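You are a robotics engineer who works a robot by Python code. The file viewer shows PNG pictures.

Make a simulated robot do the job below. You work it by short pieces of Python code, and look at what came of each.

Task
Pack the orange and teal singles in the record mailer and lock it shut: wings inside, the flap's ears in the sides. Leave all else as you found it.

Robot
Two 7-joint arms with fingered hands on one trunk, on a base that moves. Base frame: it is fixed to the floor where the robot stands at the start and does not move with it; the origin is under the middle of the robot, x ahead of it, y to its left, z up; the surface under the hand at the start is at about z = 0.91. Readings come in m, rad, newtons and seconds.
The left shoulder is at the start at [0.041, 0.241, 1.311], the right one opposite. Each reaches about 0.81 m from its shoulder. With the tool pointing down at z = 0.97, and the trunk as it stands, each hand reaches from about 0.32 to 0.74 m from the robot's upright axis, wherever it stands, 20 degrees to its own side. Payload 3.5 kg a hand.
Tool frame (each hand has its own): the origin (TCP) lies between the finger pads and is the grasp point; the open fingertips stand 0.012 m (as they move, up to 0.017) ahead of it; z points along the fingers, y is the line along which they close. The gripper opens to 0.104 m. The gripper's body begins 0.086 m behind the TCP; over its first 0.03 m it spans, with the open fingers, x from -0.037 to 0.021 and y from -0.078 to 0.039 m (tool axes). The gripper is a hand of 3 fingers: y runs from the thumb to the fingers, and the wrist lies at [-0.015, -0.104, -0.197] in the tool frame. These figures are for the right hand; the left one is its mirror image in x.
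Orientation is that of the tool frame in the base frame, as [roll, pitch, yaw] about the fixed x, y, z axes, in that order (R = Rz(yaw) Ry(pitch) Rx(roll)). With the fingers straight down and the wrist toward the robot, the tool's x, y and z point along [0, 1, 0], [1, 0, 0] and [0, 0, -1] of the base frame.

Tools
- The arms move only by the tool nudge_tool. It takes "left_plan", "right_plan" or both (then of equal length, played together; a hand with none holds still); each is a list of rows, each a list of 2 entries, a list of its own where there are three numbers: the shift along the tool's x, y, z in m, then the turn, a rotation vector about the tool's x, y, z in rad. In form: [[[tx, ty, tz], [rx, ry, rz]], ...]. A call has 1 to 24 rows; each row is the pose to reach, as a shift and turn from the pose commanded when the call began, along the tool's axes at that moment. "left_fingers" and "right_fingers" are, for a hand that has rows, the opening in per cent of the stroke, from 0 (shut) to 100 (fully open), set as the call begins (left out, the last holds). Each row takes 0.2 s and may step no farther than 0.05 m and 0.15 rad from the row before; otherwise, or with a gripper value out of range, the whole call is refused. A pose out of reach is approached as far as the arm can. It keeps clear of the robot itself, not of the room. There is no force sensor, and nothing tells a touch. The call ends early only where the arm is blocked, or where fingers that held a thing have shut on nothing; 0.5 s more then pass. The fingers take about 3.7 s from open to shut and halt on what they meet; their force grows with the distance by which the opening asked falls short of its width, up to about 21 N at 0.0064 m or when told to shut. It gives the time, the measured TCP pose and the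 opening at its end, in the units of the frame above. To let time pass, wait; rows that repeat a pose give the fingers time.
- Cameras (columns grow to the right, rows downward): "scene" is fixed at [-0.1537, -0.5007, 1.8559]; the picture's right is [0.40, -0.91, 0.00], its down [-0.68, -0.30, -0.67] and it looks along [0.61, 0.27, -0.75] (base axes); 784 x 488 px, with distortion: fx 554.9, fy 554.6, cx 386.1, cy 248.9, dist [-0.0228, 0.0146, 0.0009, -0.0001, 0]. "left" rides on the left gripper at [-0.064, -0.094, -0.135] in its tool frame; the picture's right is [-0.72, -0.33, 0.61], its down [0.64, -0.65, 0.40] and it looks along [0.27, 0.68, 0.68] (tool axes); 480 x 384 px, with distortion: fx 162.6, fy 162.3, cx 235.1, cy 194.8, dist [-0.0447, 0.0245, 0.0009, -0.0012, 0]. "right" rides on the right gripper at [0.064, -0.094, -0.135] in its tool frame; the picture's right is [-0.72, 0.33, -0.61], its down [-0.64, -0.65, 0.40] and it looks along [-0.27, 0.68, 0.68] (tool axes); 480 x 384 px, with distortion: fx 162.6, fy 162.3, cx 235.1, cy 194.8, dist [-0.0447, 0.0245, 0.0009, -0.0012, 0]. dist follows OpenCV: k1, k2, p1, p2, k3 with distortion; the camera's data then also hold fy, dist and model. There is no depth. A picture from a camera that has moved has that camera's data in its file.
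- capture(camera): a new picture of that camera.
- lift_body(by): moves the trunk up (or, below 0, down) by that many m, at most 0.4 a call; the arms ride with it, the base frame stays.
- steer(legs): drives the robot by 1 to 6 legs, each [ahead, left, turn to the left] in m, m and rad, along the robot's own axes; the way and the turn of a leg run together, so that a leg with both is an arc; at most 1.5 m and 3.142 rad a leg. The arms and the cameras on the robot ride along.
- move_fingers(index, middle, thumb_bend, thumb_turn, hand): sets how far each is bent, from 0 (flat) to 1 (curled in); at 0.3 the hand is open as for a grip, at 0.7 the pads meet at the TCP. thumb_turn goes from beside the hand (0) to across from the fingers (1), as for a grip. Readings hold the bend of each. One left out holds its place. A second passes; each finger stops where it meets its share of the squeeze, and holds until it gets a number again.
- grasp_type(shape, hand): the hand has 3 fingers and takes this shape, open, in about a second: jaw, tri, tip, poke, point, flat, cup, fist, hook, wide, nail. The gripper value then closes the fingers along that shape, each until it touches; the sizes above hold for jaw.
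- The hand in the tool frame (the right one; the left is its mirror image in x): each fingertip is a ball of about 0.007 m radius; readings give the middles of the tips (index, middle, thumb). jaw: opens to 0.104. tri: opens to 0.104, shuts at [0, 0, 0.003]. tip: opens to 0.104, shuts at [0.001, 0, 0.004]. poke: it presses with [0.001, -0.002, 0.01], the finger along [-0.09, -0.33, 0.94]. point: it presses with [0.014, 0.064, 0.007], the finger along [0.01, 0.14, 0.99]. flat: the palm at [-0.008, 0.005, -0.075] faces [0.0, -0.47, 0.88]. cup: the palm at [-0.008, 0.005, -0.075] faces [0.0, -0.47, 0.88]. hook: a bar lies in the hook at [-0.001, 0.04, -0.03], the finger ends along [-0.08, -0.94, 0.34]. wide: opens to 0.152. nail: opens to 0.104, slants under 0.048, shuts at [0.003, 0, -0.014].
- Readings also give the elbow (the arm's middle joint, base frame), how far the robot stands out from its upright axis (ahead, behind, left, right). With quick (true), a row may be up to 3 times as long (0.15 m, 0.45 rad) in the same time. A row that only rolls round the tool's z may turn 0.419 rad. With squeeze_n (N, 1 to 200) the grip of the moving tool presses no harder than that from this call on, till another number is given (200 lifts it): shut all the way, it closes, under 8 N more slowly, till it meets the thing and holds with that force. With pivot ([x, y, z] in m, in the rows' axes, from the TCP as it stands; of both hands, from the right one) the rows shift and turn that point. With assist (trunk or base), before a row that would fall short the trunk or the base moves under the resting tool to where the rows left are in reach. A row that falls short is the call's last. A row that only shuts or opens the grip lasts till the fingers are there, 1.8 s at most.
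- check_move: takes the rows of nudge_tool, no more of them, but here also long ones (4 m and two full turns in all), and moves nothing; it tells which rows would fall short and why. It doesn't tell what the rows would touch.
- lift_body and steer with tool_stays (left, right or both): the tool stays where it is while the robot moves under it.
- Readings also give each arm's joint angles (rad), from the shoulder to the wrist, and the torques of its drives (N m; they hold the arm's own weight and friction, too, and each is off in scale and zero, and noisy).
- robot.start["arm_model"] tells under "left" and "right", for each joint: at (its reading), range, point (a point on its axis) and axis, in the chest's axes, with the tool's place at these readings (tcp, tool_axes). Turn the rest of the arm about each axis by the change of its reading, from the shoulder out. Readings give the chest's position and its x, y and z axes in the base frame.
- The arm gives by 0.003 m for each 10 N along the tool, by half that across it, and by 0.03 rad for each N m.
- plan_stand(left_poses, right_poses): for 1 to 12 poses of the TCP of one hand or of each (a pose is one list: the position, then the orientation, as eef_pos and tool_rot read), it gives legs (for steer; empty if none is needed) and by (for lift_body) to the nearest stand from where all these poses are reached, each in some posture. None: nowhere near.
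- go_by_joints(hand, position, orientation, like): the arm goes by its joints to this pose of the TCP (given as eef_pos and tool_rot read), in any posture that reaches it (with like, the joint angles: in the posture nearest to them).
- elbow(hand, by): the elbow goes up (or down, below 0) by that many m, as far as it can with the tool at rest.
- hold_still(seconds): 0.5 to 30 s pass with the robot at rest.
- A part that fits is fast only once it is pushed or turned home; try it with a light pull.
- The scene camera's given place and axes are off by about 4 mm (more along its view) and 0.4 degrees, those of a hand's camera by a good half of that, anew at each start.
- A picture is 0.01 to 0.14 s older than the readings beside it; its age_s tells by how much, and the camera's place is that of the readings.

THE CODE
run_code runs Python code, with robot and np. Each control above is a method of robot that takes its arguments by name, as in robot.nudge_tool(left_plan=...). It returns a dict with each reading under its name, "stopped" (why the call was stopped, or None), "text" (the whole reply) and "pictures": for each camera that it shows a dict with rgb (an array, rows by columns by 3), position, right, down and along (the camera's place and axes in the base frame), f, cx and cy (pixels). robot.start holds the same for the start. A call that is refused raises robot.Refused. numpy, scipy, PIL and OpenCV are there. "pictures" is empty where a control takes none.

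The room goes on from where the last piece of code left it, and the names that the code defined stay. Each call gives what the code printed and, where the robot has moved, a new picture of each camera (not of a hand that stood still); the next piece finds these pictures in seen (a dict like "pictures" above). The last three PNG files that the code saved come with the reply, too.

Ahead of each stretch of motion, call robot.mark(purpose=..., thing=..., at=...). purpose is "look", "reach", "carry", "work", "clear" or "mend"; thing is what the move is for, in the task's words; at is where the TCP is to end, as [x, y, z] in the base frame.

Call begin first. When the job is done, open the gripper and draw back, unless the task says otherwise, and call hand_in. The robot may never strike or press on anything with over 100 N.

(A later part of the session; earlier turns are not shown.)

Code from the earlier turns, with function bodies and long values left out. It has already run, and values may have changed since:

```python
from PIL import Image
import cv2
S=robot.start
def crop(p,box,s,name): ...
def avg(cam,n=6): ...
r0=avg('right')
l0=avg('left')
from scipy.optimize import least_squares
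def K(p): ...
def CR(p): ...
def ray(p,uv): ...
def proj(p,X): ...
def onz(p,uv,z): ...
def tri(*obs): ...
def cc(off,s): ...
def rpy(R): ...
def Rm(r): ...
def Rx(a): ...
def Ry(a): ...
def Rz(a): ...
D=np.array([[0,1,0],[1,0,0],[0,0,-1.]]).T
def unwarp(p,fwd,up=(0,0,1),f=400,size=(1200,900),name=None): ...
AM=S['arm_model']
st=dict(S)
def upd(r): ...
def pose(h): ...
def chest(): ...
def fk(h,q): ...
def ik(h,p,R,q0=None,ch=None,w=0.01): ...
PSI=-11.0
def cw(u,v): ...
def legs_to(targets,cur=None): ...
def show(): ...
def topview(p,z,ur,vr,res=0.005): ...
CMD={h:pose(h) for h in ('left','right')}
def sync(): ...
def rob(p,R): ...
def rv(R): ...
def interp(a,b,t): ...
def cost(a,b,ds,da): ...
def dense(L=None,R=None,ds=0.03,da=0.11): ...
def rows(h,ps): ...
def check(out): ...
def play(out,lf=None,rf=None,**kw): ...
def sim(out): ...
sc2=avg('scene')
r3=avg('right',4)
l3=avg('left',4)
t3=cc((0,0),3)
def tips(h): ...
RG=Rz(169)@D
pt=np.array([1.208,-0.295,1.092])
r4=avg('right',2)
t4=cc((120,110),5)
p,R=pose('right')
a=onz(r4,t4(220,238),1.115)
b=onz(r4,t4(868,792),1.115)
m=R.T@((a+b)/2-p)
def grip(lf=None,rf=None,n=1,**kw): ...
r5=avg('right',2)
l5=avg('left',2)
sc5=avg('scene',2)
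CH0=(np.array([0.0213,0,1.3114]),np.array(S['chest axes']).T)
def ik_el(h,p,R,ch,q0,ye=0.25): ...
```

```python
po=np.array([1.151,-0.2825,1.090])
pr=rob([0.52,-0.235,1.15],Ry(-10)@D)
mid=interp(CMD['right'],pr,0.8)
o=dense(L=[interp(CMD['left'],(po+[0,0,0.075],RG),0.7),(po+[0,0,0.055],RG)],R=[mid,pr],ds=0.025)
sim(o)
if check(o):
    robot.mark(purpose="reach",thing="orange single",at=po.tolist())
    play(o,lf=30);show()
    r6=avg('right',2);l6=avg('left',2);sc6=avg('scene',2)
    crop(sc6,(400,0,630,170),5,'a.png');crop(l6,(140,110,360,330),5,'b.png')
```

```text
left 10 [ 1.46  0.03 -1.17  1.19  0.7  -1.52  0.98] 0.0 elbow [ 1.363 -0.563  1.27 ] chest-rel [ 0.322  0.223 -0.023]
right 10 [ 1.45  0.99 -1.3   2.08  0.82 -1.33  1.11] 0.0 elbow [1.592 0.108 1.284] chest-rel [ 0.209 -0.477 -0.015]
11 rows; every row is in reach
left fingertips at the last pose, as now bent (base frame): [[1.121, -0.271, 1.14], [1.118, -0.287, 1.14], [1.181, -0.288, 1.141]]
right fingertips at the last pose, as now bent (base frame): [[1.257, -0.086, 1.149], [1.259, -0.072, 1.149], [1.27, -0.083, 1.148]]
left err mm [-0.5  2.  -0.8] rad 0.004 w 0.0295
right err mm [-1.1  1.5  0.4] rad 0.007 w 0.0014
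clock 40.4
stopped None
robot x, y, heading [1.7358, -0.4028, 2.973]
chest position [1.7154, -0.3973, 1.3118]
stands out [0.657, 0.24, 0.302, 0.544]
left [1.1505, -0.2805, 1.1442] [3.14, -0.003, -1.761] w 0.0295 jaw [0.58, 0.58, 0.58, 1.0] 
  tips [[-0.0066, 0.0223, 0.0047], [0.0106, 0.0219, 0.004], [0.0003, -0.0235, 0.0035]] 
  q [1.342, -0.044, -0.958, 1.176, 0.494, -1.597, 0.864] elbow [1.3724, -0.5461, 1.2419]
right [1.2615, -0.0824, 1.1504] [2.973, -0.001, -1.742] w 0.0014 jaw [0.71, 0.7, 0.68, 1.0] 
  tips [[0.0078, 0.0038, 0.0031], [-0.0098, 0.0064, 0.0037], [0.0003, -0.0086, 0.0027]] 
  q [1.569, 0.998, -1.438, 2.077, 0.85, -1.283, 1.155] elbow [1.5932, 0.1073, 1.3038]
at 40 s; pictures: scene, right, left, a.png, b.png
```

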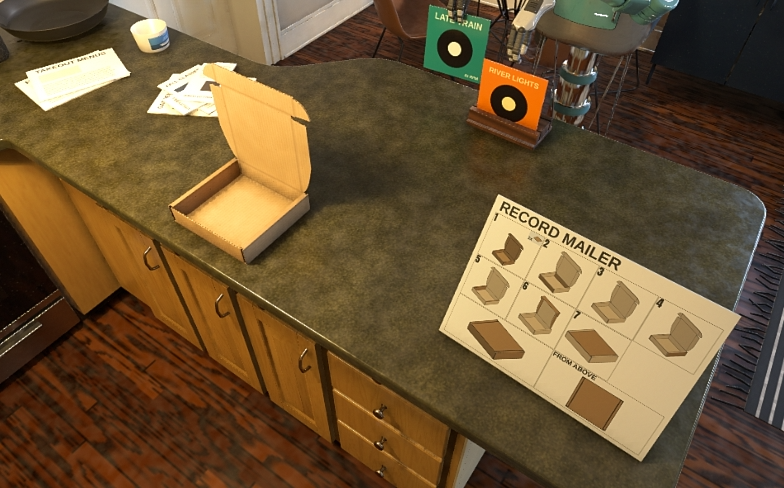

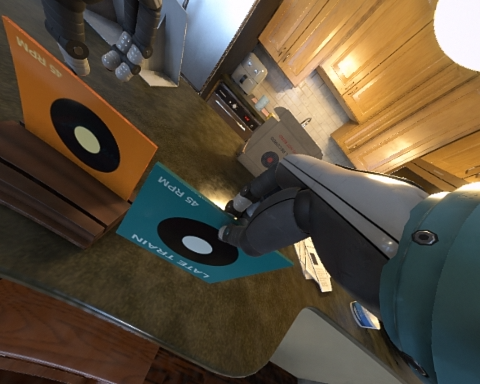

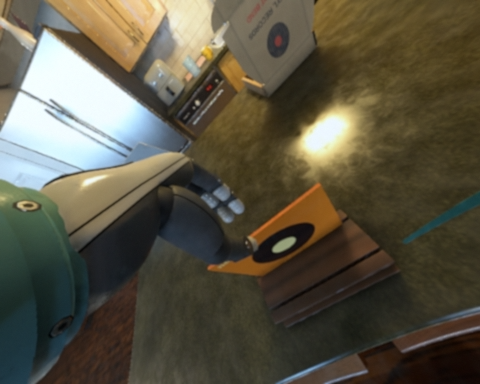

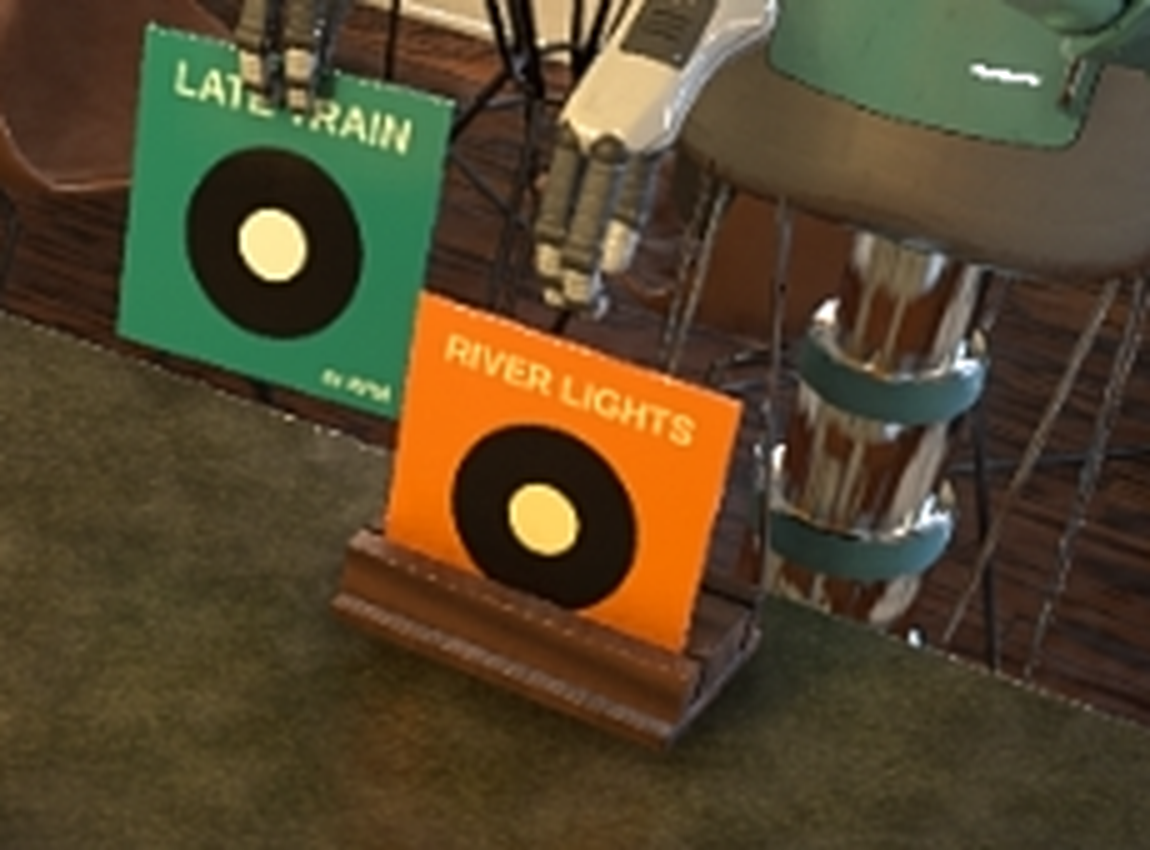

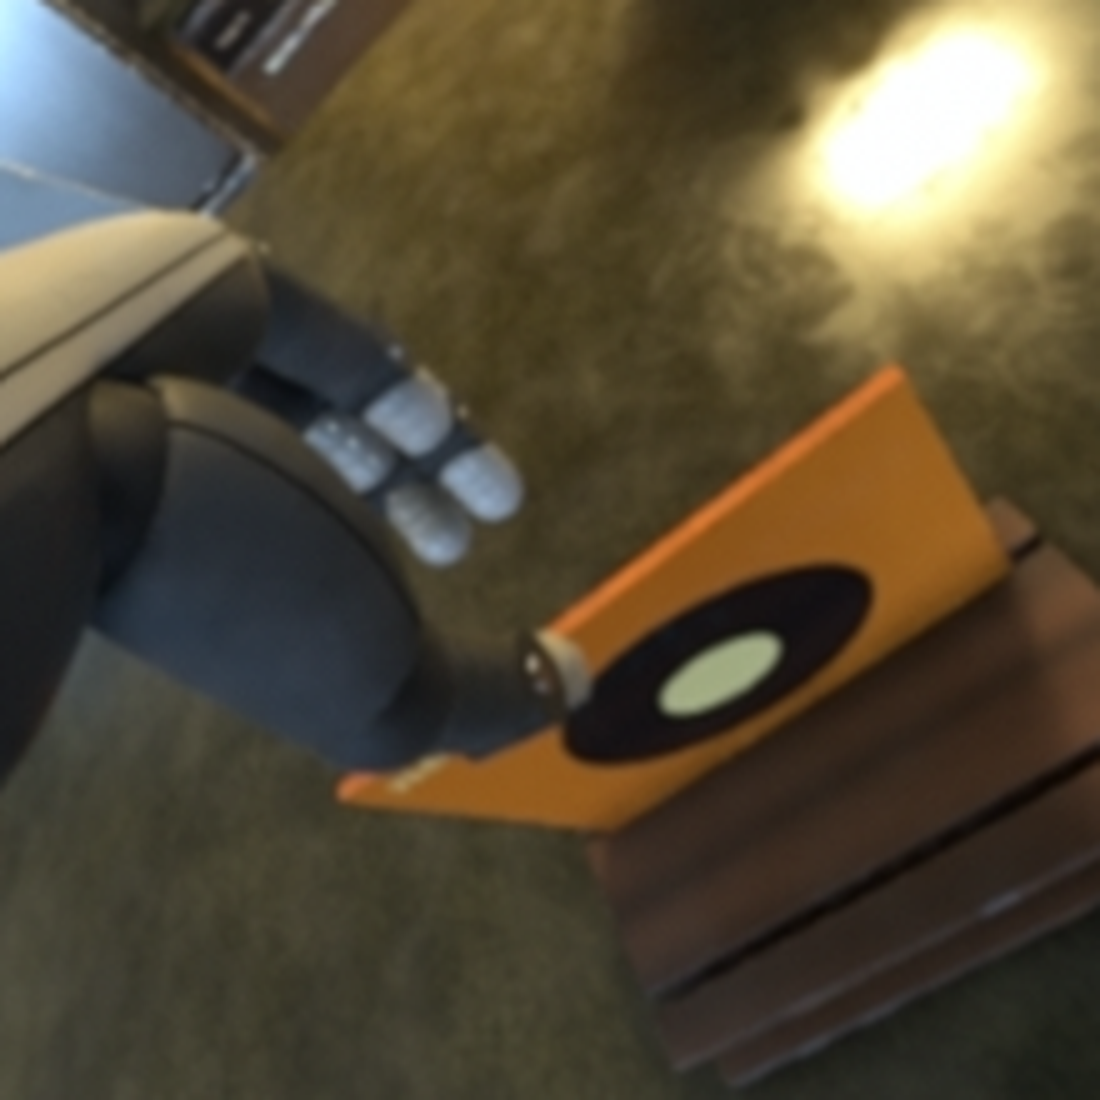

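```python
t6=cc((140,110),5);s6=cc((400,0),5)
a=tri((l6,t6(897,367)),(r6,(158,146.5)));b=tri((l6,t6(338,794)),(r6,(1.5,15)));print(a,b,np.linalg.norm(a[0]-b[0]))
c=(a[0]+b[0])/2;print(c,RG.T@(c-po))
print(onz(l6,t6(897,367),1.113),onz(l6,t6(338,794),1.113))
p,R=pose('right');print('teal bottom corner in tool',R.T@(tri((r6,(116,233)),(l6,(404,241)))[0]-p))
if abs((RG.T@(c-po))[1])<0.005:
    play(dense(L=[(po,RG)],ds=0.014))
    grip(lf=0);print(st['left_fingertips'])
    robot.mark(purpose="carry",thing="orange single",at=(po+[0,0,0.1]).tolist())
    r=upd(robot.lift_body(by=0.1));sync();show();print(st['chest axes'])
```

```text
(array([ 1.1665, -0.1914,  1.1105]), array([0.0018, 0.0018])) (array([ 1.1241, -0.3756,  1.1018]), array([0.0019, 0.0019])) 0.18923787385009613
[ 1.1453 -0.2835  1.1062] [ 0.0021  0.0054 -0.0162]
[ 1.1666 -0.1905  1.113 ] [ 1.1317 -0.3651  1.113 ]
teal bottom corner in tool [ 0.0903 -0.0224  0.1646]
at 40 s; pictures: none, as the robot has not moved
```

```python
po=np.array([1.1492,-0.2825,1.090])
play(dense(L=[(po,RG)],ds=0.014))
grip(lf=0);print(st['left_fingertips'])
robot.mark(purpose="carry",thing="orange single",at=(po+[0,0,0.1]).tolist())
r=upd(robot.lift_body(by=0.1));sync();show();print(st['chest axes'])
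```

```text
left err mm [ 0.2 -1.  -0.4] rad 0.004 w 0.0295
left err mm [ 0.2 -1.2 -0.5] rad 0.004 w 0.0001
[[-0.0036, 0.0044, 0.0039], [0.0109, 0.005, 0.003], [0.001, -0.0103, 0.0034]]
clock 45.0
stopped None
robot x, y, heading [1.7358, -0.4028, 2.973]
chest position [1.728, -0.4003, 1.4123]
stands out [0.647, 0.24, 0.301, 0.528]
left [1.148, -0.2829, 1.1868] [3.14, -0.001, -1.761] w 0.0001 jaw [0.7, 0.71, 0.68, 1.0] 
  tips [[-0.0049, 0.0031, 0.0046], [0.0103, 0.0047, 0.0031], [-0.0003, -0.0087, 0.0013]] 
  q [1.094, -0.166, -0.696, 1.08, 0.161, -1.506, 0.672] elbow [1.4133, -0.5217, 1.2912]
right [1.2621, -0.0814, 1.2496] [2.97, 0.005, -1.74] w 0.0016 jaw [0.71, 0.71, 0.68, 1.0] 
  tips [[0.0078, 0.0038, 0.0031], [-0.0109, 0.0055, 0.003], [0.0014, -0.0075, 0.0027]] 
  q [1.079, 0.85, -0.871, 2.023, 0.712, -1.489, 0.899] elbow [1.5945, 0.085, 1.323]
[[-0.9853, 0.1696, -0.0214], [-0.1697, -0.9855, 0.0], [-0.0211, 0.0037, 0.9998]]
at 45 s; pictures: scene, right, left
```

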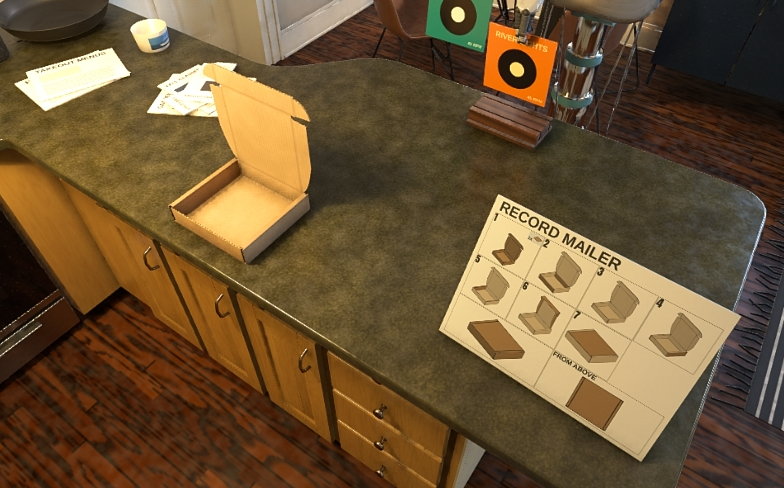

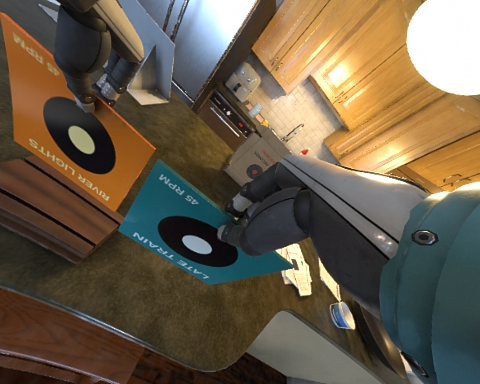

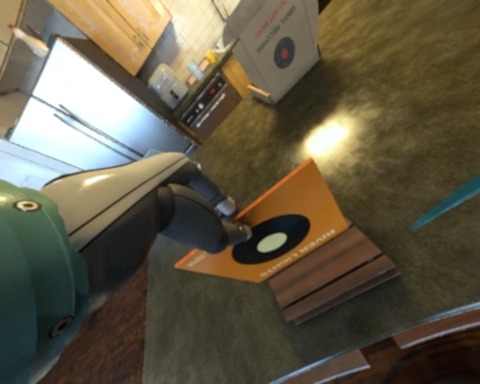

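```python
robot.mark(purpose="carry",thing="orange and teal singles",at=[0.56,0.2,1.18])
o=dense(L=[rob([0.52,0.07,1.18],Ry(-10)@D)],R=[rob([0.52,-0.15,1.18],Ry(-10)@D)],ds=0.018)
if check(o):
    play(o);show()
for h in ('left','right'):
    q,e,pts=ik_el(h,*pose(h),chest(),st[h+'_joint angles'],0.29);print(h,q.round(2),e,pts[3]-st[h+'_elbow'])
```

```text
7 rows; every row is in reach
left fingertips at the last pose, as now bent (base frame): [[1.209, -0.378, 1.179], [1.205, -0.393, 1.18], [1.22, -0.385, 1.179]]
right fingertips at the last pose, as now bent (base frame): [[1.243, -0.177, 1.179], [1.244, -0.158, 1.18], [1.256, -0.172, 1.178]]
left err mm [-2.   1.2  3.8] rad 0.004 w 0.0001
right err mm [ 2.1 -0.6  1.3] rad 0.006 w 0.0011
clock 46.8
stopped None
robot x, y, heading [1.7358, -0.4028, 2.973]
chest position [1.7285, -0.4006, 1.4126]
stands out [0.562, 0.24, 0.372, 0.469]
left [1.2094, -0.3834, 1.1838] [2.964, 0.002, -1.737] w 0.0001 jaw [0.7, 0.71, 0.68, 1.0] 
  tips [[-0.0049, 0.0031, 0.0046], [0.0103, 0.0047, 0.0031], [-0.0003, -0.0087, 0.0013]] 
  q [0.876, 0.288, -0.88, 1.866, 0.208, -1.662, 0.92] elbow [1.4306, -0.6565, 1.231]
right [1.2504, -0.1683, 1.1813] [2.962, 0.003, -1.741] w 0.0011 jaw [0.71, 0.71, 0.68, 1.0] 
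  tips [[0.0068, 0.0054, 0.0043], [-0.0113, 0.0049, 0.0023], [0.0014, -0.0075, 0.0027]] 
  q [0.993, 0.623, -1.026, 1.983, 0.44, -1.51, 1.058] elbow [1.5553, 0.0319, 1.278]
left [ 0.82  0.23 -0.8   1.86  0.14 -1.68  0.84] 3.0578790002349543e-10 [ 0.0049  0.0121 -0.0129]
right [ 0.59  0.2  -0.44  1.99  0.07 -1.67  0.48] 1.0738833388612954e-11 [ 0.0232 -0.1124 -0.1027]
at 47 s; pictures: scene, right, left
```

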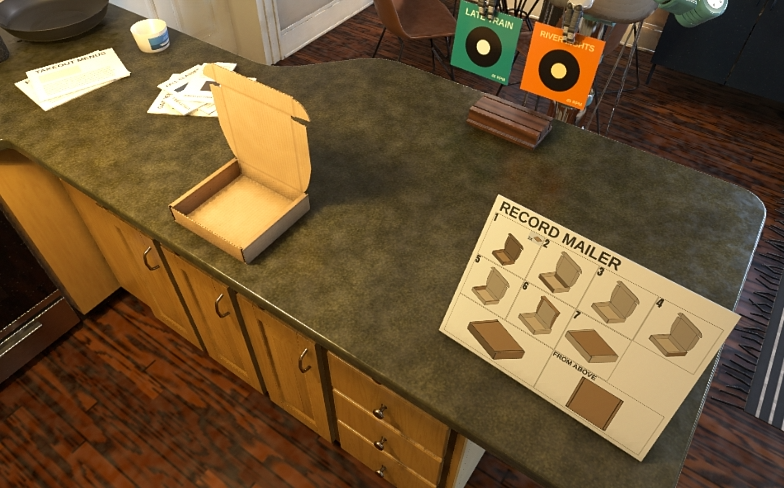

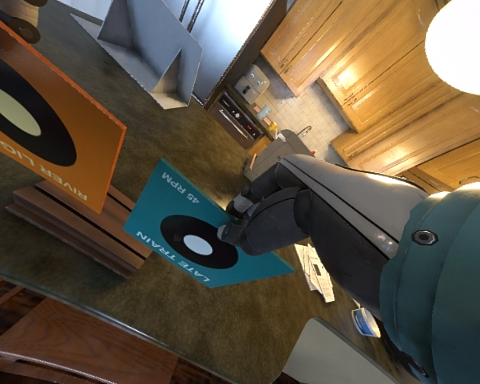

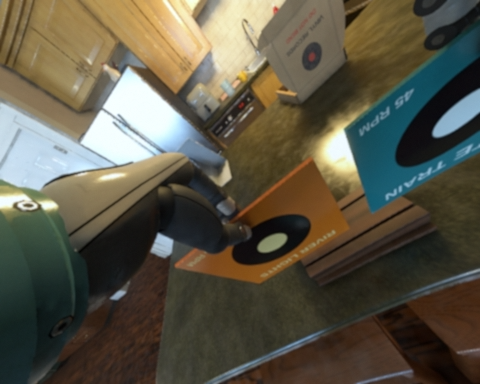

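```python
r7=seen['right']
def globe(p):
    m=(p['rgb'][:130,380:].min(-1)>235).astype(np.uint8);cs,_=cv2.findContours(m,0,1);c=max(cs,key=len)[:,0]
    c=c[(c[:,0]<97)&(c[:,1]>2)];ds=np.array([ray(p,(x+380,y))[1] for x,y in c]);n=np.linalg.lstsq(ds,np.ones(len(ds)),rcond=None)[0]
    return np.array(p['position']),n/np.linalg.norm(n),np.degrees(np.arccos(1/np.linalg.norm(n)))
g=[globe(p) for p in (r6,r7)];print(g)
X,e=tri(*[(p,proj(p,a[0]+a[1])[0]) for p,a in zip((r6,r7),g)]);print('lamp',Rz(11)@X,e,np.linalg.norm(X-g[0][0])*np.sin(np.radians(g[0][2])))
def sweep(T):
    x,y,a=st['robot x, y, heading'];Q=Rz(np.degrees(a));loc=lambda p:(Q.T@(np.array(p)-[x,y,0]))[:2]
    parts={'base':((0,0),.24),'lel':(loc(st['left_elbow']),.065),'rel':(loc(st['right_elbow']),.065),'lsh':((.03,.24),.07),'rsh':((.03,-.24),.07),'sl':((.54,.165),.02),'sr':((.54,-.245),.02)}
    obst={'fridge':(-1,-.34,-1.3,-.38),'handles':(-1,-.28,-.93,-.8),'back':(-1,-.44,-3,1.2),'card':(.55,.8,-.69,-.26),'lid':(.62,.64,.14,.47),'cab':(.37,1.02,-.38,1),'stools':(1,1.46,-.6,.4)}
    res={}
    for i,l in enumerate(legs_to([(*cw(u,v),h+PSI) for u,v,h in T])):
        for k in range(40):
            d=Rz(np.degrees(a+l[2]/80))@[l[0]/40,l[1]/40,0];x+=d[0];y+=d[1];a+=l[2]/40
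            for n,(p,rr) in parts.items():
                w=Rz(11)@(Rz(np.degrees(a))@[*p,0]+[x,y,0])
                for m,(u0,u1,v0,v1) in obst.items():
                    if (m in('cab','stools') and n!='base') or (m in('card','lid') and n=='base'):continue
                    dd=np.hypot(max(u0-w[0],0,w[0]-u1),max(v0-w[1],0,w[1]-v1))-rr
                    if dd<res.get((n,m),(0.15,))[0]:res[n,m]=(round(dd,3),i,k)
    print(res)
T=[(1.80,-0.70,180),(1.35,-1.2,170),(0.65,-1.25,140),(0.17,-0.90,90),(0.13,-0.58,90),(0.03,-0.2,90),(-0.08,0.26,0)]
sweep(T)
T=[(1.80,-0.70,180),(1.25,-1.22,165),(0.18,-0.92,90),(0.12,-0.58,90),(0.02,-0.2,88),(-0.08,0.26,0)]
sweep(T)
```

```text
[(array([ 1.3653, -0.1663,  1.2686]), array([-0.6455,  0.4028,  0.6489]), np.float64(17.343481149685644)), (array([ 1.3543, -0.2533,  1.2975]), array([-0.6798,  0.4703,  0.5628]), np.float64(12.630582597340847))]
lamp [1.1636 0.1454 1.532 ] [0.034 0.034] 0.10114529782323214
{('base', 'stools'): (np.float64(0.081), 0, 0), ('sr', 'card'): (np.float64(0.078), 2, 29), ('rel', 'card'): (np.float64(-0.065), 3, 30), ('lel', 'handles'): (np.float64(0.107), 3, 33), ('lel', 'fridge'): (np.float64(0.11), 4, 35), ('lsh', 'handles'): (np.float64(0.13), 4, 12), ('rsh', 'card'): (np.float64(0.091), 4, 18), ('base', 'cab'): (np.float64(0.043), 5, 11), ('lsh', 'fridge'): (np.float64(0.109), 5, 21), ('lel', 'back'): (np.float64(0.103), 6, 0), ('rel', 'lid'): (np.float64(0.146), 5, 39), ('lsh', 'back'): (np.float64(0.088), 6, 13), ('base', 'fridge'): (np.float64(0.142), 6, 7), ('base', 'back'): (np.float64(0.071), 6, 26), ('sr', 'lid'): (np.float64(0.134), 6, 29), ('sl', 'lid'): (np.float64(0.14), 6, 39)}
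{('base', 'stools'): (np.float64(0.081), 0, 0), ('sr', 'card'): (np.float64(-0.012), 2, 17), ('rel', 'card'): (np.float64(-0.065), 2, 37), ('lel', 'handles'): (np.float64(0.128), 2, 37), ('lsh', 'handles'): (np.float64(0.131), 3, 14), ('lel', 'fridge'): (np.float64(0.101), 3, 35), ('rsh', 'card'): (np.float64(0.093), 3, 20), ('base', 'cab'): (np.float64(0.054), 4, 11), ('lsh', 'fridge'): (np.float64(0.1), 4, 22), ('lel', 'back'): (np.float64(0.103), 5, 0), ('lsh', 'back'): (np.float64(0.087), 5, 13), ('base', 'fridge'): (np.float64(0.138), 5, 6), ('base', 'back'): (np.float64(0.069), 5, 24), ('sr', 'lid'): (np.float64(0.136), 5, 29), ('sl', 'lid'): (np.float64(0.14), 5, 39)}
at 47 s; pictures: none, as the robot has not moved
```

```python
def drive(T):
    r=upd(robot.steer(legs=legs_to([(*cw(u,v),a+PSI) for u,v,a in T])));sync()
    print(r['stopped'],Rz(11)@[*st['robot x, y, heading'][:2],0],np.degrees(st['robot x, y, heading'][2])+11);return r
r=drive([(1.80,-0.70,180),(1.35,-1.2,170),(0.68,-1.27,142),(0.24,-1.04,100)])
if not r['stopped']:
    r=drive([(0.14,-0.85,88),(0.11,-0.58,88),(0.02,-0.2,86),(-0.07,0.26,0)])
show()
```

```text
None [ 0.2518 -1.0598  0.    ] 100.38141604040842
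None [-0.0743  0.2526  0.    ] 0.5721681286190172
clock 69.2
stopped None
robot x, y, heading [-0.0247, 0.2621, -0.182]
chest position [-0.0155, 0.2621, 1.4129]
stands out [0.562, 0.24, 0.372, 0.469]
left [0.5034, 0.2415, 1.1833] [2.966, 0.004, 1.396] w 0.0001 jaw [0.69, 0.71, 0.68, 1.0] 
  tips [[-0.0049, 0.0031, 0.0046], [0.0103, 0.0047, 0.0031], [-0.0003, -0.0087, 0.0013]] 
  q [0.878, 0.286, -0.878, 1.864, 0.209, -1.663, 0.918] elbow [0.2891, 0.5154, 1.2309]
right [0.4608, 0.0272, 1.1813] [2.964, 0.0, 1.393] w 0.0015 jaw [0.71, 0.71, 0.68, 1.0] 
  tips [[0.0046, 0.0059, 0.0033], [-0.011, 0.005, 0.003], [0.0, -0.0074, 0.0019]] 
  q [0.995, 0.623, -1.026, 1.984, 0.442, -1.511, 1.058] elbow [0.1528, -0.1722, 1.2765]
at 69 s; pictures: scene, right, left
```

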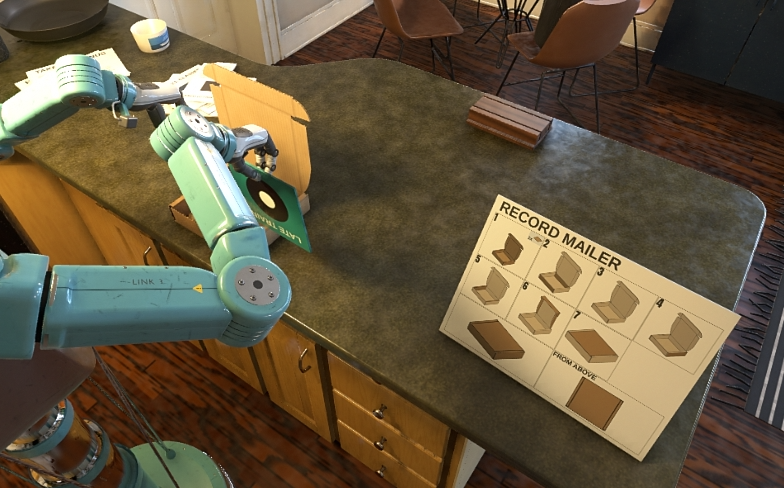

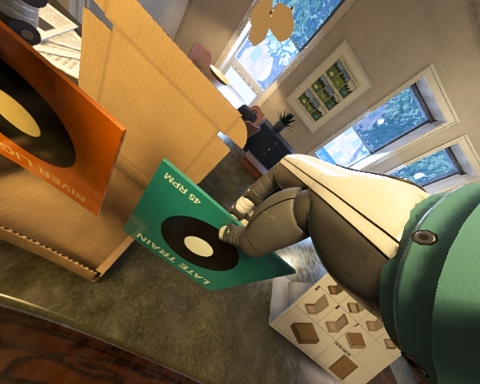

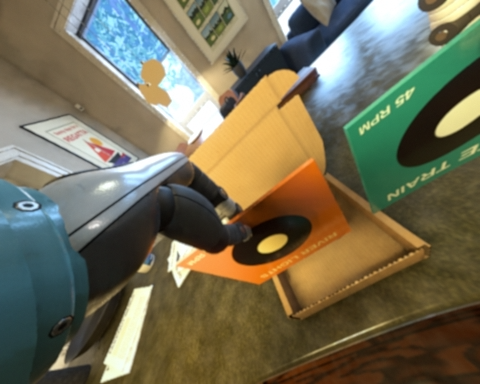

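```python
r8=avg('right');l8=avg('left');sc8=avg('scene')
crop(r8,(0,0,320,300),4,'a.png');crop(l8,(160,50,440,330),5,'b.png');crop(sc2,(160,55,320,270),6,'c.png')
```

```text
at 69 s; pictures: a.png, b.png, c.png
```

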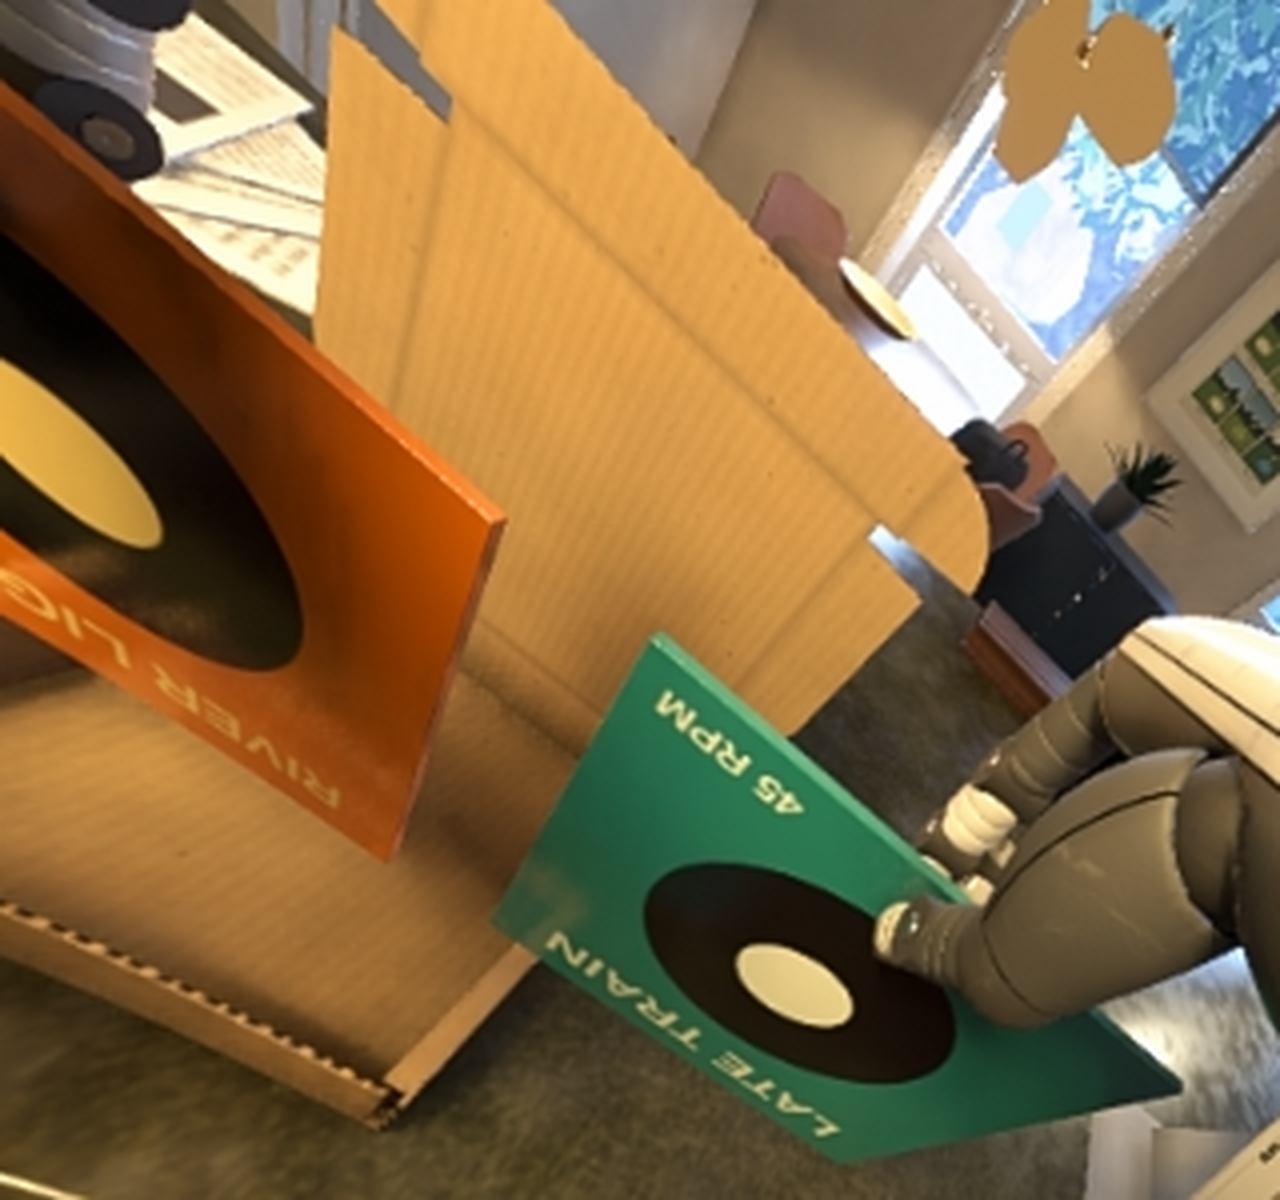

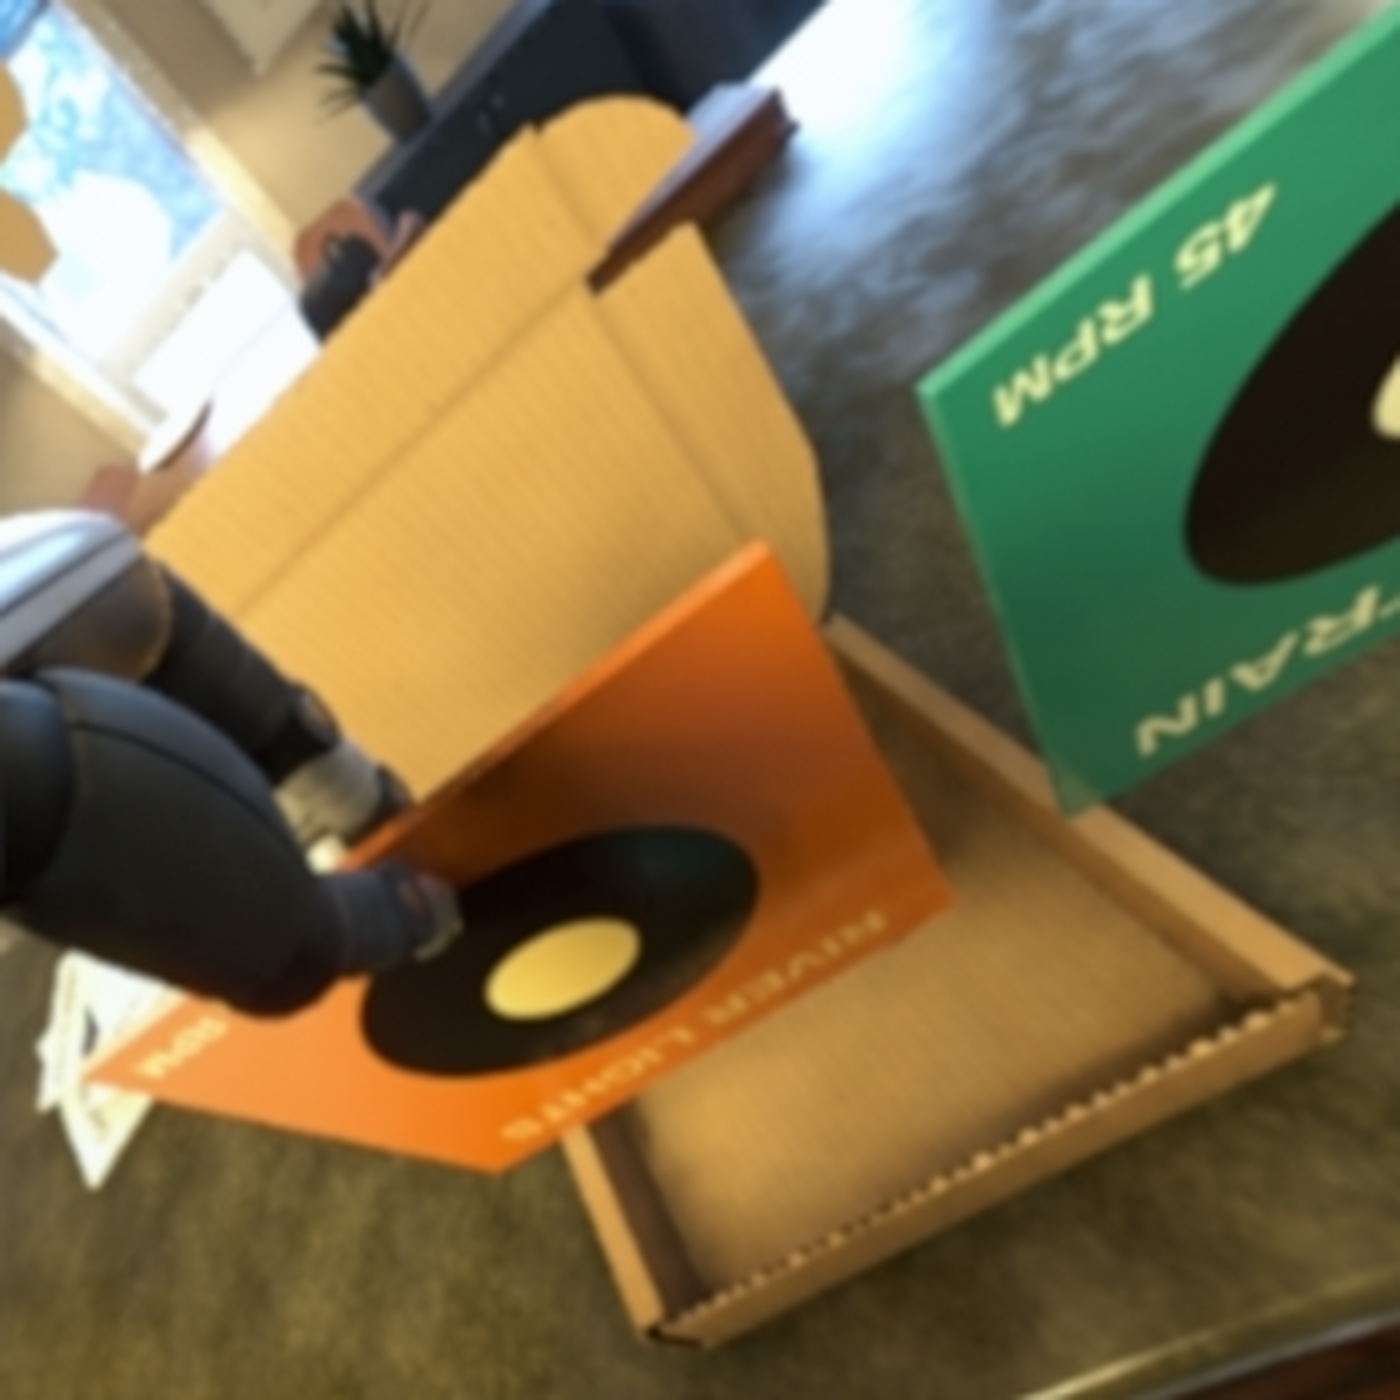

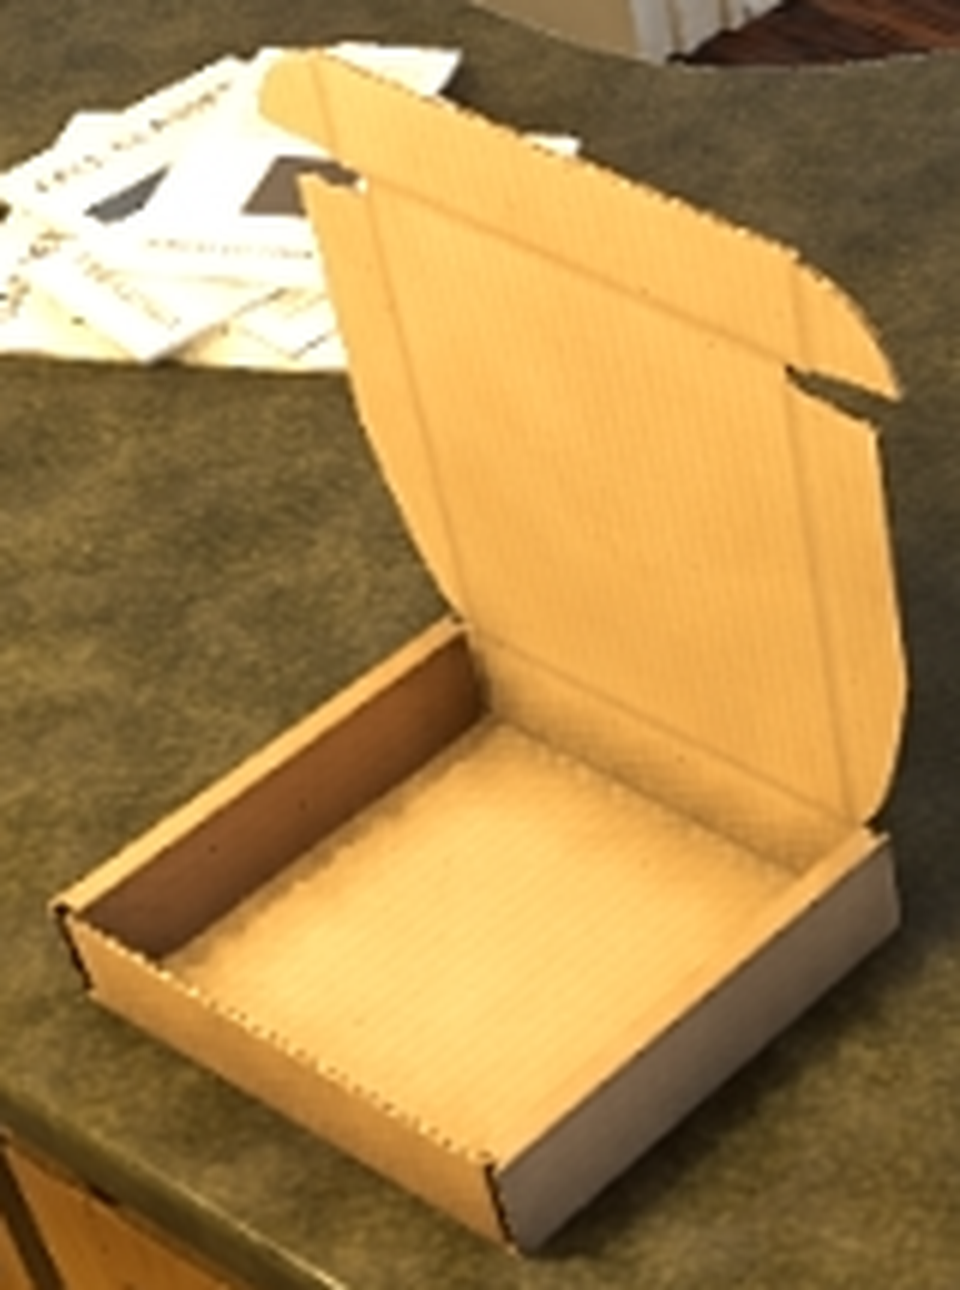

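```python
V={'r0':(r0,'right',0,cc((0,0),4),dict(FtR=(337,1060),FiR=(323,1023),BtR=(760,742),BiR=(742,729),BtL=(447,398),BiL=(457,414),flL=(459,484),crR=(994,430),wnR=(978,446),earR=(1105,540),wingR=(1035,541),wkR=(872,697),topR=(1127,342))),
'l0':(l0,'left',0,cc((120,0),5),dict(FtL=(648,880),FtR=(1302,428),FbR=(1293,557),BtR=(945,277),BiR=(930,297),BtL=(560,625),crL=(237,215),wnL=(256,240),earL=(143,312),wingL=(211,325),topL=(88,97),wkR=(947,78),flR=(950,388))),
'sc':(sc2,'scene',0,cc((160,55),6),dict(topL=(314,49),earL=(262,114),wingL=(299,174),crL=(362,174),wnL=(365,194),topR=(799,251),crR=(786,367),wnR=(788,382),wingR=(877,429),earR=(902,400),wkR=(907,682),BtR=(890,836),BbR=(902,918),FtR=(508,1177),FbR=(525,1255),FtL=(50,905),FbL=(82,990),BtL=(448,614),flL=(490,712),BiR=(866,826),BiL=(467,624))),
'r8':(r8,'right',1,cc((0,0),4),dict(wingL=(333,25),wnL=(447,124),crL=(453,99),fcL=(419,63),topR=(968,461),crR=(880,524),wnR=(868,538),wingR=(921,601),earR=(973,597),FtR=(404,1105),FbR=(381,1130),oTR=(497,522),oBR=(388,863),tTL=(652,640),tBL=(492,918),tBR=(845,1163),tTR=(1180,1091))),
'l8':(l8,'left',1,cc((160,50),5),dict(topR=(527,122),crR=(587,277),wnR=(596,297),wingR=(692,221),earR=(699,140),wkR=(815,457),BtR=(838,616),FtR=(1354,979),FbR=(1340,1035),FtL=(642,1336),FbL=(690,1348),oTR=(768,548),oBR=(957,905),oBL=(498,1174),oTL=(84,1082),tTL=(930,396),tBL=(1072,820)))}
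G0=dict(x=.464,y=.216,z=.915,yaw=-11,wo=.122,wi=.107,Dp=.214,Di=.214,H=.052,Ha=.214,lam=0,Ll=.214,Lw=.205,Lk=.08,wl=.103,ww=.04,wf=.115,le=.045,Le=.22,Lf=.05,sz=.182)
def bpt(g,n):
    s=1 if n[-1]=='L' else -1;n=n[:-1]
    t=dict(Ft=(0,g['wo'],g['H']),Fi=(0,g['wi'],g['H']),Fb=(0,g['wo'],0),Bt=(g['Dp'],g['wo'],g['H']),Bb=(g['Dp'],g['wo'],0),Bi=(g['Dp'],g['wi'],g['H']),fl=(g['Di'],g['wi'],.003))
    if n in t: a,b,z=t[n]
    else:
        l,b=dict(cr=(g['Ll'],g['wl']),fc=(g['Ll'],g['wf']),wn=(g['Lw'],g['wl']),wing=(g['Lw'],g['wl']+g['ww']),wk=(g['Lk'],g['wl']+g['ww']),ear=(g['Le'],g['wf']+g['le']),top=(g['Ll']+g['Lf'],g['wf']))[n]
        a=g['Ha']-l*np.sin(g['lam']);z=g['H']+l*np.cos(g['lam'])
    return Rz(g['yaw'])@[a,s*b,z]+[g['x'],g['y'],g['z']]
def adj(p,d):
    C=CR(p);C2=C@cv2.Rodrigues(np.array(d[3:],float))[0];q=dict(p);q['position']=np.array(p['position'])+C@d[:3];q['right'],q['down'],q['along']=C2.T;return q
keys=list(G0);PL,PR=pose('left'),pose('right')
def unpack(x):
    n=len(keys);g=dict(zip(keys,x[:n]));cam=dict(zip(('left','right','scene'),x[n:n+18].reshape(3,6)));dr=x[n+18:n+21];sg=dict(o=x[n+21:n+27],t=x[n+27:n+33]);pv=x[n+33:].reshape(-1,6);return g,cam,dr,sg,pv
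def res(x,pr=False):
    g,cam,dr,sg,pv=unpack(x);out=[]
    for i,(vn,(p,c,ses,f,ob)) in enumerate(V.items()):
        q=adj(p,cam[c]+pv[i]);Xs=[]
        for n in ob:
            if n[0] in 'ot' and n[1] in 'TB':
                P_=PL if n[0]=='o' else PR;d=sg[n[0]]
                X=P_[0]+P_[1]@(d[:3]+cv2.Rodrigues(d[3:])[0]@[g['sz']/2*(1 if n[2]=='L' else -1),0,-.022+g['sz']*(n[1]=='B')])
            else:
                g2=dict(g)
                if ses:g2['x']+=dr[0];g2['y']+=dr[1];g2['yaw']+=dr[2]
                X=bpt(g2,n)
            Xs.append(X)
        e=proj(q,Xs)-np.array([f(*uv) for uv in ob.values()]);out+=list(e.ravel()/0.5)
        if pr:print(vn,{n:tuple(v.round(1).tolist()) for n,v in zip(ob,e)})
    sh=np.array([.0025]*3+[.004]*3)
    out+=list(cam['left']/sh)+list(cam['right']/sh)+list(cam['scene']/[.004,.004,.007,.007,.007,.007])+list(dr/[.01,.01,.5])+list((pv/np.array([.0006]*3+[.002]*3)).ravel())+[(sg['o'][1]+.003)/.002,(sg['t'][1]+.003)/.002]
    return np.array(out)
x0=np.r_[list(G0.values()),np.zeros(33+6*len(V))]
sol=least_squares(res,x0,loss='soft_l1',f_scale=2,x_scale='jac');res(sol.x,True)
G,CAM,DR,SG,_=unpack(sol.x);sd=np.sqrt(np.diag(np.linalg.inv(sol.jac.T@sol.jac)))
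print({k:(round(float(v),4),round(float(s),4)) for (k,v),s in zip(G.items(),sd)});print(CAM,DR,SG)
```

```text
r0 {'FtR': (1.5, -1.2), 'FiR': (-1.8, 2.2), 'BtR': (-0.0, 0.4), 'BiR': (1.0, -0.1), 'BtL': (-0.5, -0.1), 'BiL': (1.2, 0.4), 'flL': (-0.6, -1.6), 'crR': (0.2, 0.1), 'wnR': (-0.7, 1.7), 'earR': (-0.0, -0.2), 'wingR': (1.8, -1.0), 'wkR': (-1.7, 0.6), 'topR': (0.2, -0.6)}
l0 {'FtL': (0.3, -0.1), 'FtR': (-0.9, 0.5), 'FbR': (0.5, -0.2), 'BtR': (0.7, 0.4), 'BiR': (-0.9, 0.5), 'BtL': (-0.6, 0.1), 'crL': (0.1, 0.4), 'wnL': (1.1, 1.0), 'earL': (0.6, 0.0), 'wingL': (-0.9, -0.5), 'topL': (0.3, -0.4), 'wkR': (-1.1, -16.8), 'flR': (0.5, -0.4)}
sc {'topL': (-0.8, -0.1), 'earL': (-0.4, 0.3), 'wingL': (-0.2, -1.0), 'crL': (-0.1, 0.0), 'wnL': (0.4, 0.8), 'topR': (-0.3, 0.6), 'crR': (0.5, -0.8), 'wnR': (0.8, 0.9), 'wingR': (-0.4, -0.9), 'earR': (0.2, -0.5), 'wkR': (0.5, 1.3), 'BtR': (-0.4, 0.0), 'BbR': (-0.3, 1.1), 'FtR': (-0.9, -1.1), 'FbR': (0.4, 0.4), 'FtL': (0.1, -0.1), 'FbL': (0.7, 0.4), 'BtL': (-0.0, -0.0), 'flL': (0.1, -1.2), 'BiR': (-0.1, -0.2), 'BiL': (0.1, -0.0)}
r8 {'wingL': (0.9, -2.0), 'wnL': (0.1, 1.6), 'crL': (-0.1, -0.2), 'fcL': (0.1, 0.2), 'topR': (-0.1, 0.4), 'crR': (-0.5, 0.0), 'wnR': (-0.9, 0.6), 'wingR': (0.5, -0.9), 'earR': (-0.9, -0.2), 'FtR': (0.2, -0.2), 'FbR': (0.1, 0.2), 'oTR': (0.1, 0.2), 'oBR': (0.0, 0.2), 'tTL': (-0.1, -0.5), 'tBL': (0.4, 1.0), 'tBR': (-1.0, 0.0), 'tTR': (0.0, -0.2)}
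l8 {'topR': (1.3, 0.1), 'crR': (-0.5, 0.1), 'wnR': (0.8, 0.9), 'wingR': (-1.0, -0.6), 'earR': (0.4, -0.8), 'wkR': (-0.3, 0.9), 'BtR': (-0.0, -0.4), 'FtR': (-1.5, 0.3), 'FbR': (1.2, -0.4), 'FtL': (-0.9, 0.6), 'FbL': (1.1, 0.1), 'oTR': (-0.1, 0.3), 'oBR': (-0.1, -0.2), 'oBL': (0.5, 0.0), 'oTL': (-0.7, -0.2), 'tTL': (0.4, 0.1), 'tBL': (-0.2, -0.4)}
{'x': (0.4611, 0.0017), 'y': (0.2166, 0.002), 'z': (0.9152, 0.0028), 'yaw': (-10.487, 0.186), 'wo': (0.1207, 0.0007), 'wi': (0.1093, 0.0007), 'Dp': (0.2144, 0.0012), 'Di': (0.2161, 0.0017), 'H': (0.0486, 0.0008), 'Ha': (0.2153, 0.0025), 'lam': (0.0079, 0.0106), 'Ll': (0.216, 0.0013), 'Lw': (0.2055, 0.0013), 'Lk': (0.0852, 0.0019), 'wl': (0.1051, 0.0006), 'ww': (0.0373, 0.0005), 'wf': (0.1168, 0.0007), 'le': (0.0406, 0.0006), 'Le': (0.2227, 0.0013), 'Lf': (0.0479, 0.0005), 'sz': (0.1814, 0.0016)}
{'left': array([ 0.0005,  0.0022, -0.0004, -0.0038,  0.0021,  0.001 ]), 'right': array([ 0.0016, -0.0012,  0.0007, -0.0023, -0.0019,  0.0006]), 'scene': array([-0.0003,  0.0019, -0.0057, -0.0019, -0.0002, -0.006 ])} [-0.001   0.0004 -0.2275] {'o': array([-0.0022, -0.0042,  0.005 ,  0.0909,  0.0144,  0.0313]), 't': array([-0.0004, -0.0022,  0.0043,  0.0975, -0.0246,  0.0444])}
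at 69 s; pictures: none, as the robot has not moved
```

```python
def fix(p,c): return adj(p,CAM[c])
def shots(n=4):
    global pl,pr_,ps
    pl,pr_,ps=[fix(avg(c,n),c) for c in ('left','right','scene')];HIST.append((pl,pr_,ps,dict(st)));return pl,pr_,ps
HIST=[]
def planeview(p,o,ex,ey,xr,yr,res=0.00025,step=0.01,gam=0.7):
    xs=np.arange(xr[0],xr[1],res);ys=np.arange(yr[0],yr[1],res);Xg,Yg=np.meshgrid(xs,ys)
    X=np.array(o)+Xg[...,None]*np.array(ex)+Yg[...,None]*np.array(ey)
    c=(X-p['position'])@CR(p);ok=c[...,2]>0.35*np.linalg.norm(c,axis=-1)
    uv=proj(p,X.reshape(-1,3)).reshape(*Xg.shape,2).astype(np.float32);uv[~ok]=-9
    im=cv2.remap(p['rgb'],uv[...,0],uv[...,1],cv2.INTER_CUBIC);im=(255*(im/255.)**gam).astype(np.uint8);ov=im.copy()
    for k in range(int(np.ceil(xr[0]/step)),int(xr[1]/step)+1):
        x=int(round((k*step-xr[0])/res));cv2.line(ov,(x,0),(x,im.shape[0]),(255,0,0) if k==0 else (0,255,255),1)
        if k%2==0:
            for I in (im,ov):cv2.putText(I,'%d'%round(k*step*1000),(x+2,12),0,0.4,(255,255,0),1)
    for k in range(int(np.ceil(yr[0]/step)),int(yr[1]/step)+1):
        y=int(round((k*step-yr[0])/res));cv2.line(ov,(0,y),(im.shape[1],y),(255,0,0) if k==0 else (0,255,255),1)
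        if k%2==0:
            for I in (im,ov):cv2.putText(I,'%d'%round(k*step*1000),(2,y-2),0,0.4,(255,255,0),1)
    return cv2.addWeighted(im,0.7,ov,0.3,0)
def save(n,*ims): Image.fromarray(np.hstack(ims)).save(n)
shots()
def hv(pic,P_,x=0): return planeview(pic,P_[0]+x*P_[1][:,0],P_[1][:,1],P_[1][:,2],(-0.11,0.07),(-0.16,0.03))
save('a.png',hv(ps,PR),hv(pr_,PR))
PL6=(np.array([1.1505,-0.2805,1.1442]),Rm([3.14,-0.003,-1.761]))
save('b.png',hv(fix(r6,'right'),PL6),hv(pl,PL))
```

```text
at 69 s; pictures: a.png, b.png
```

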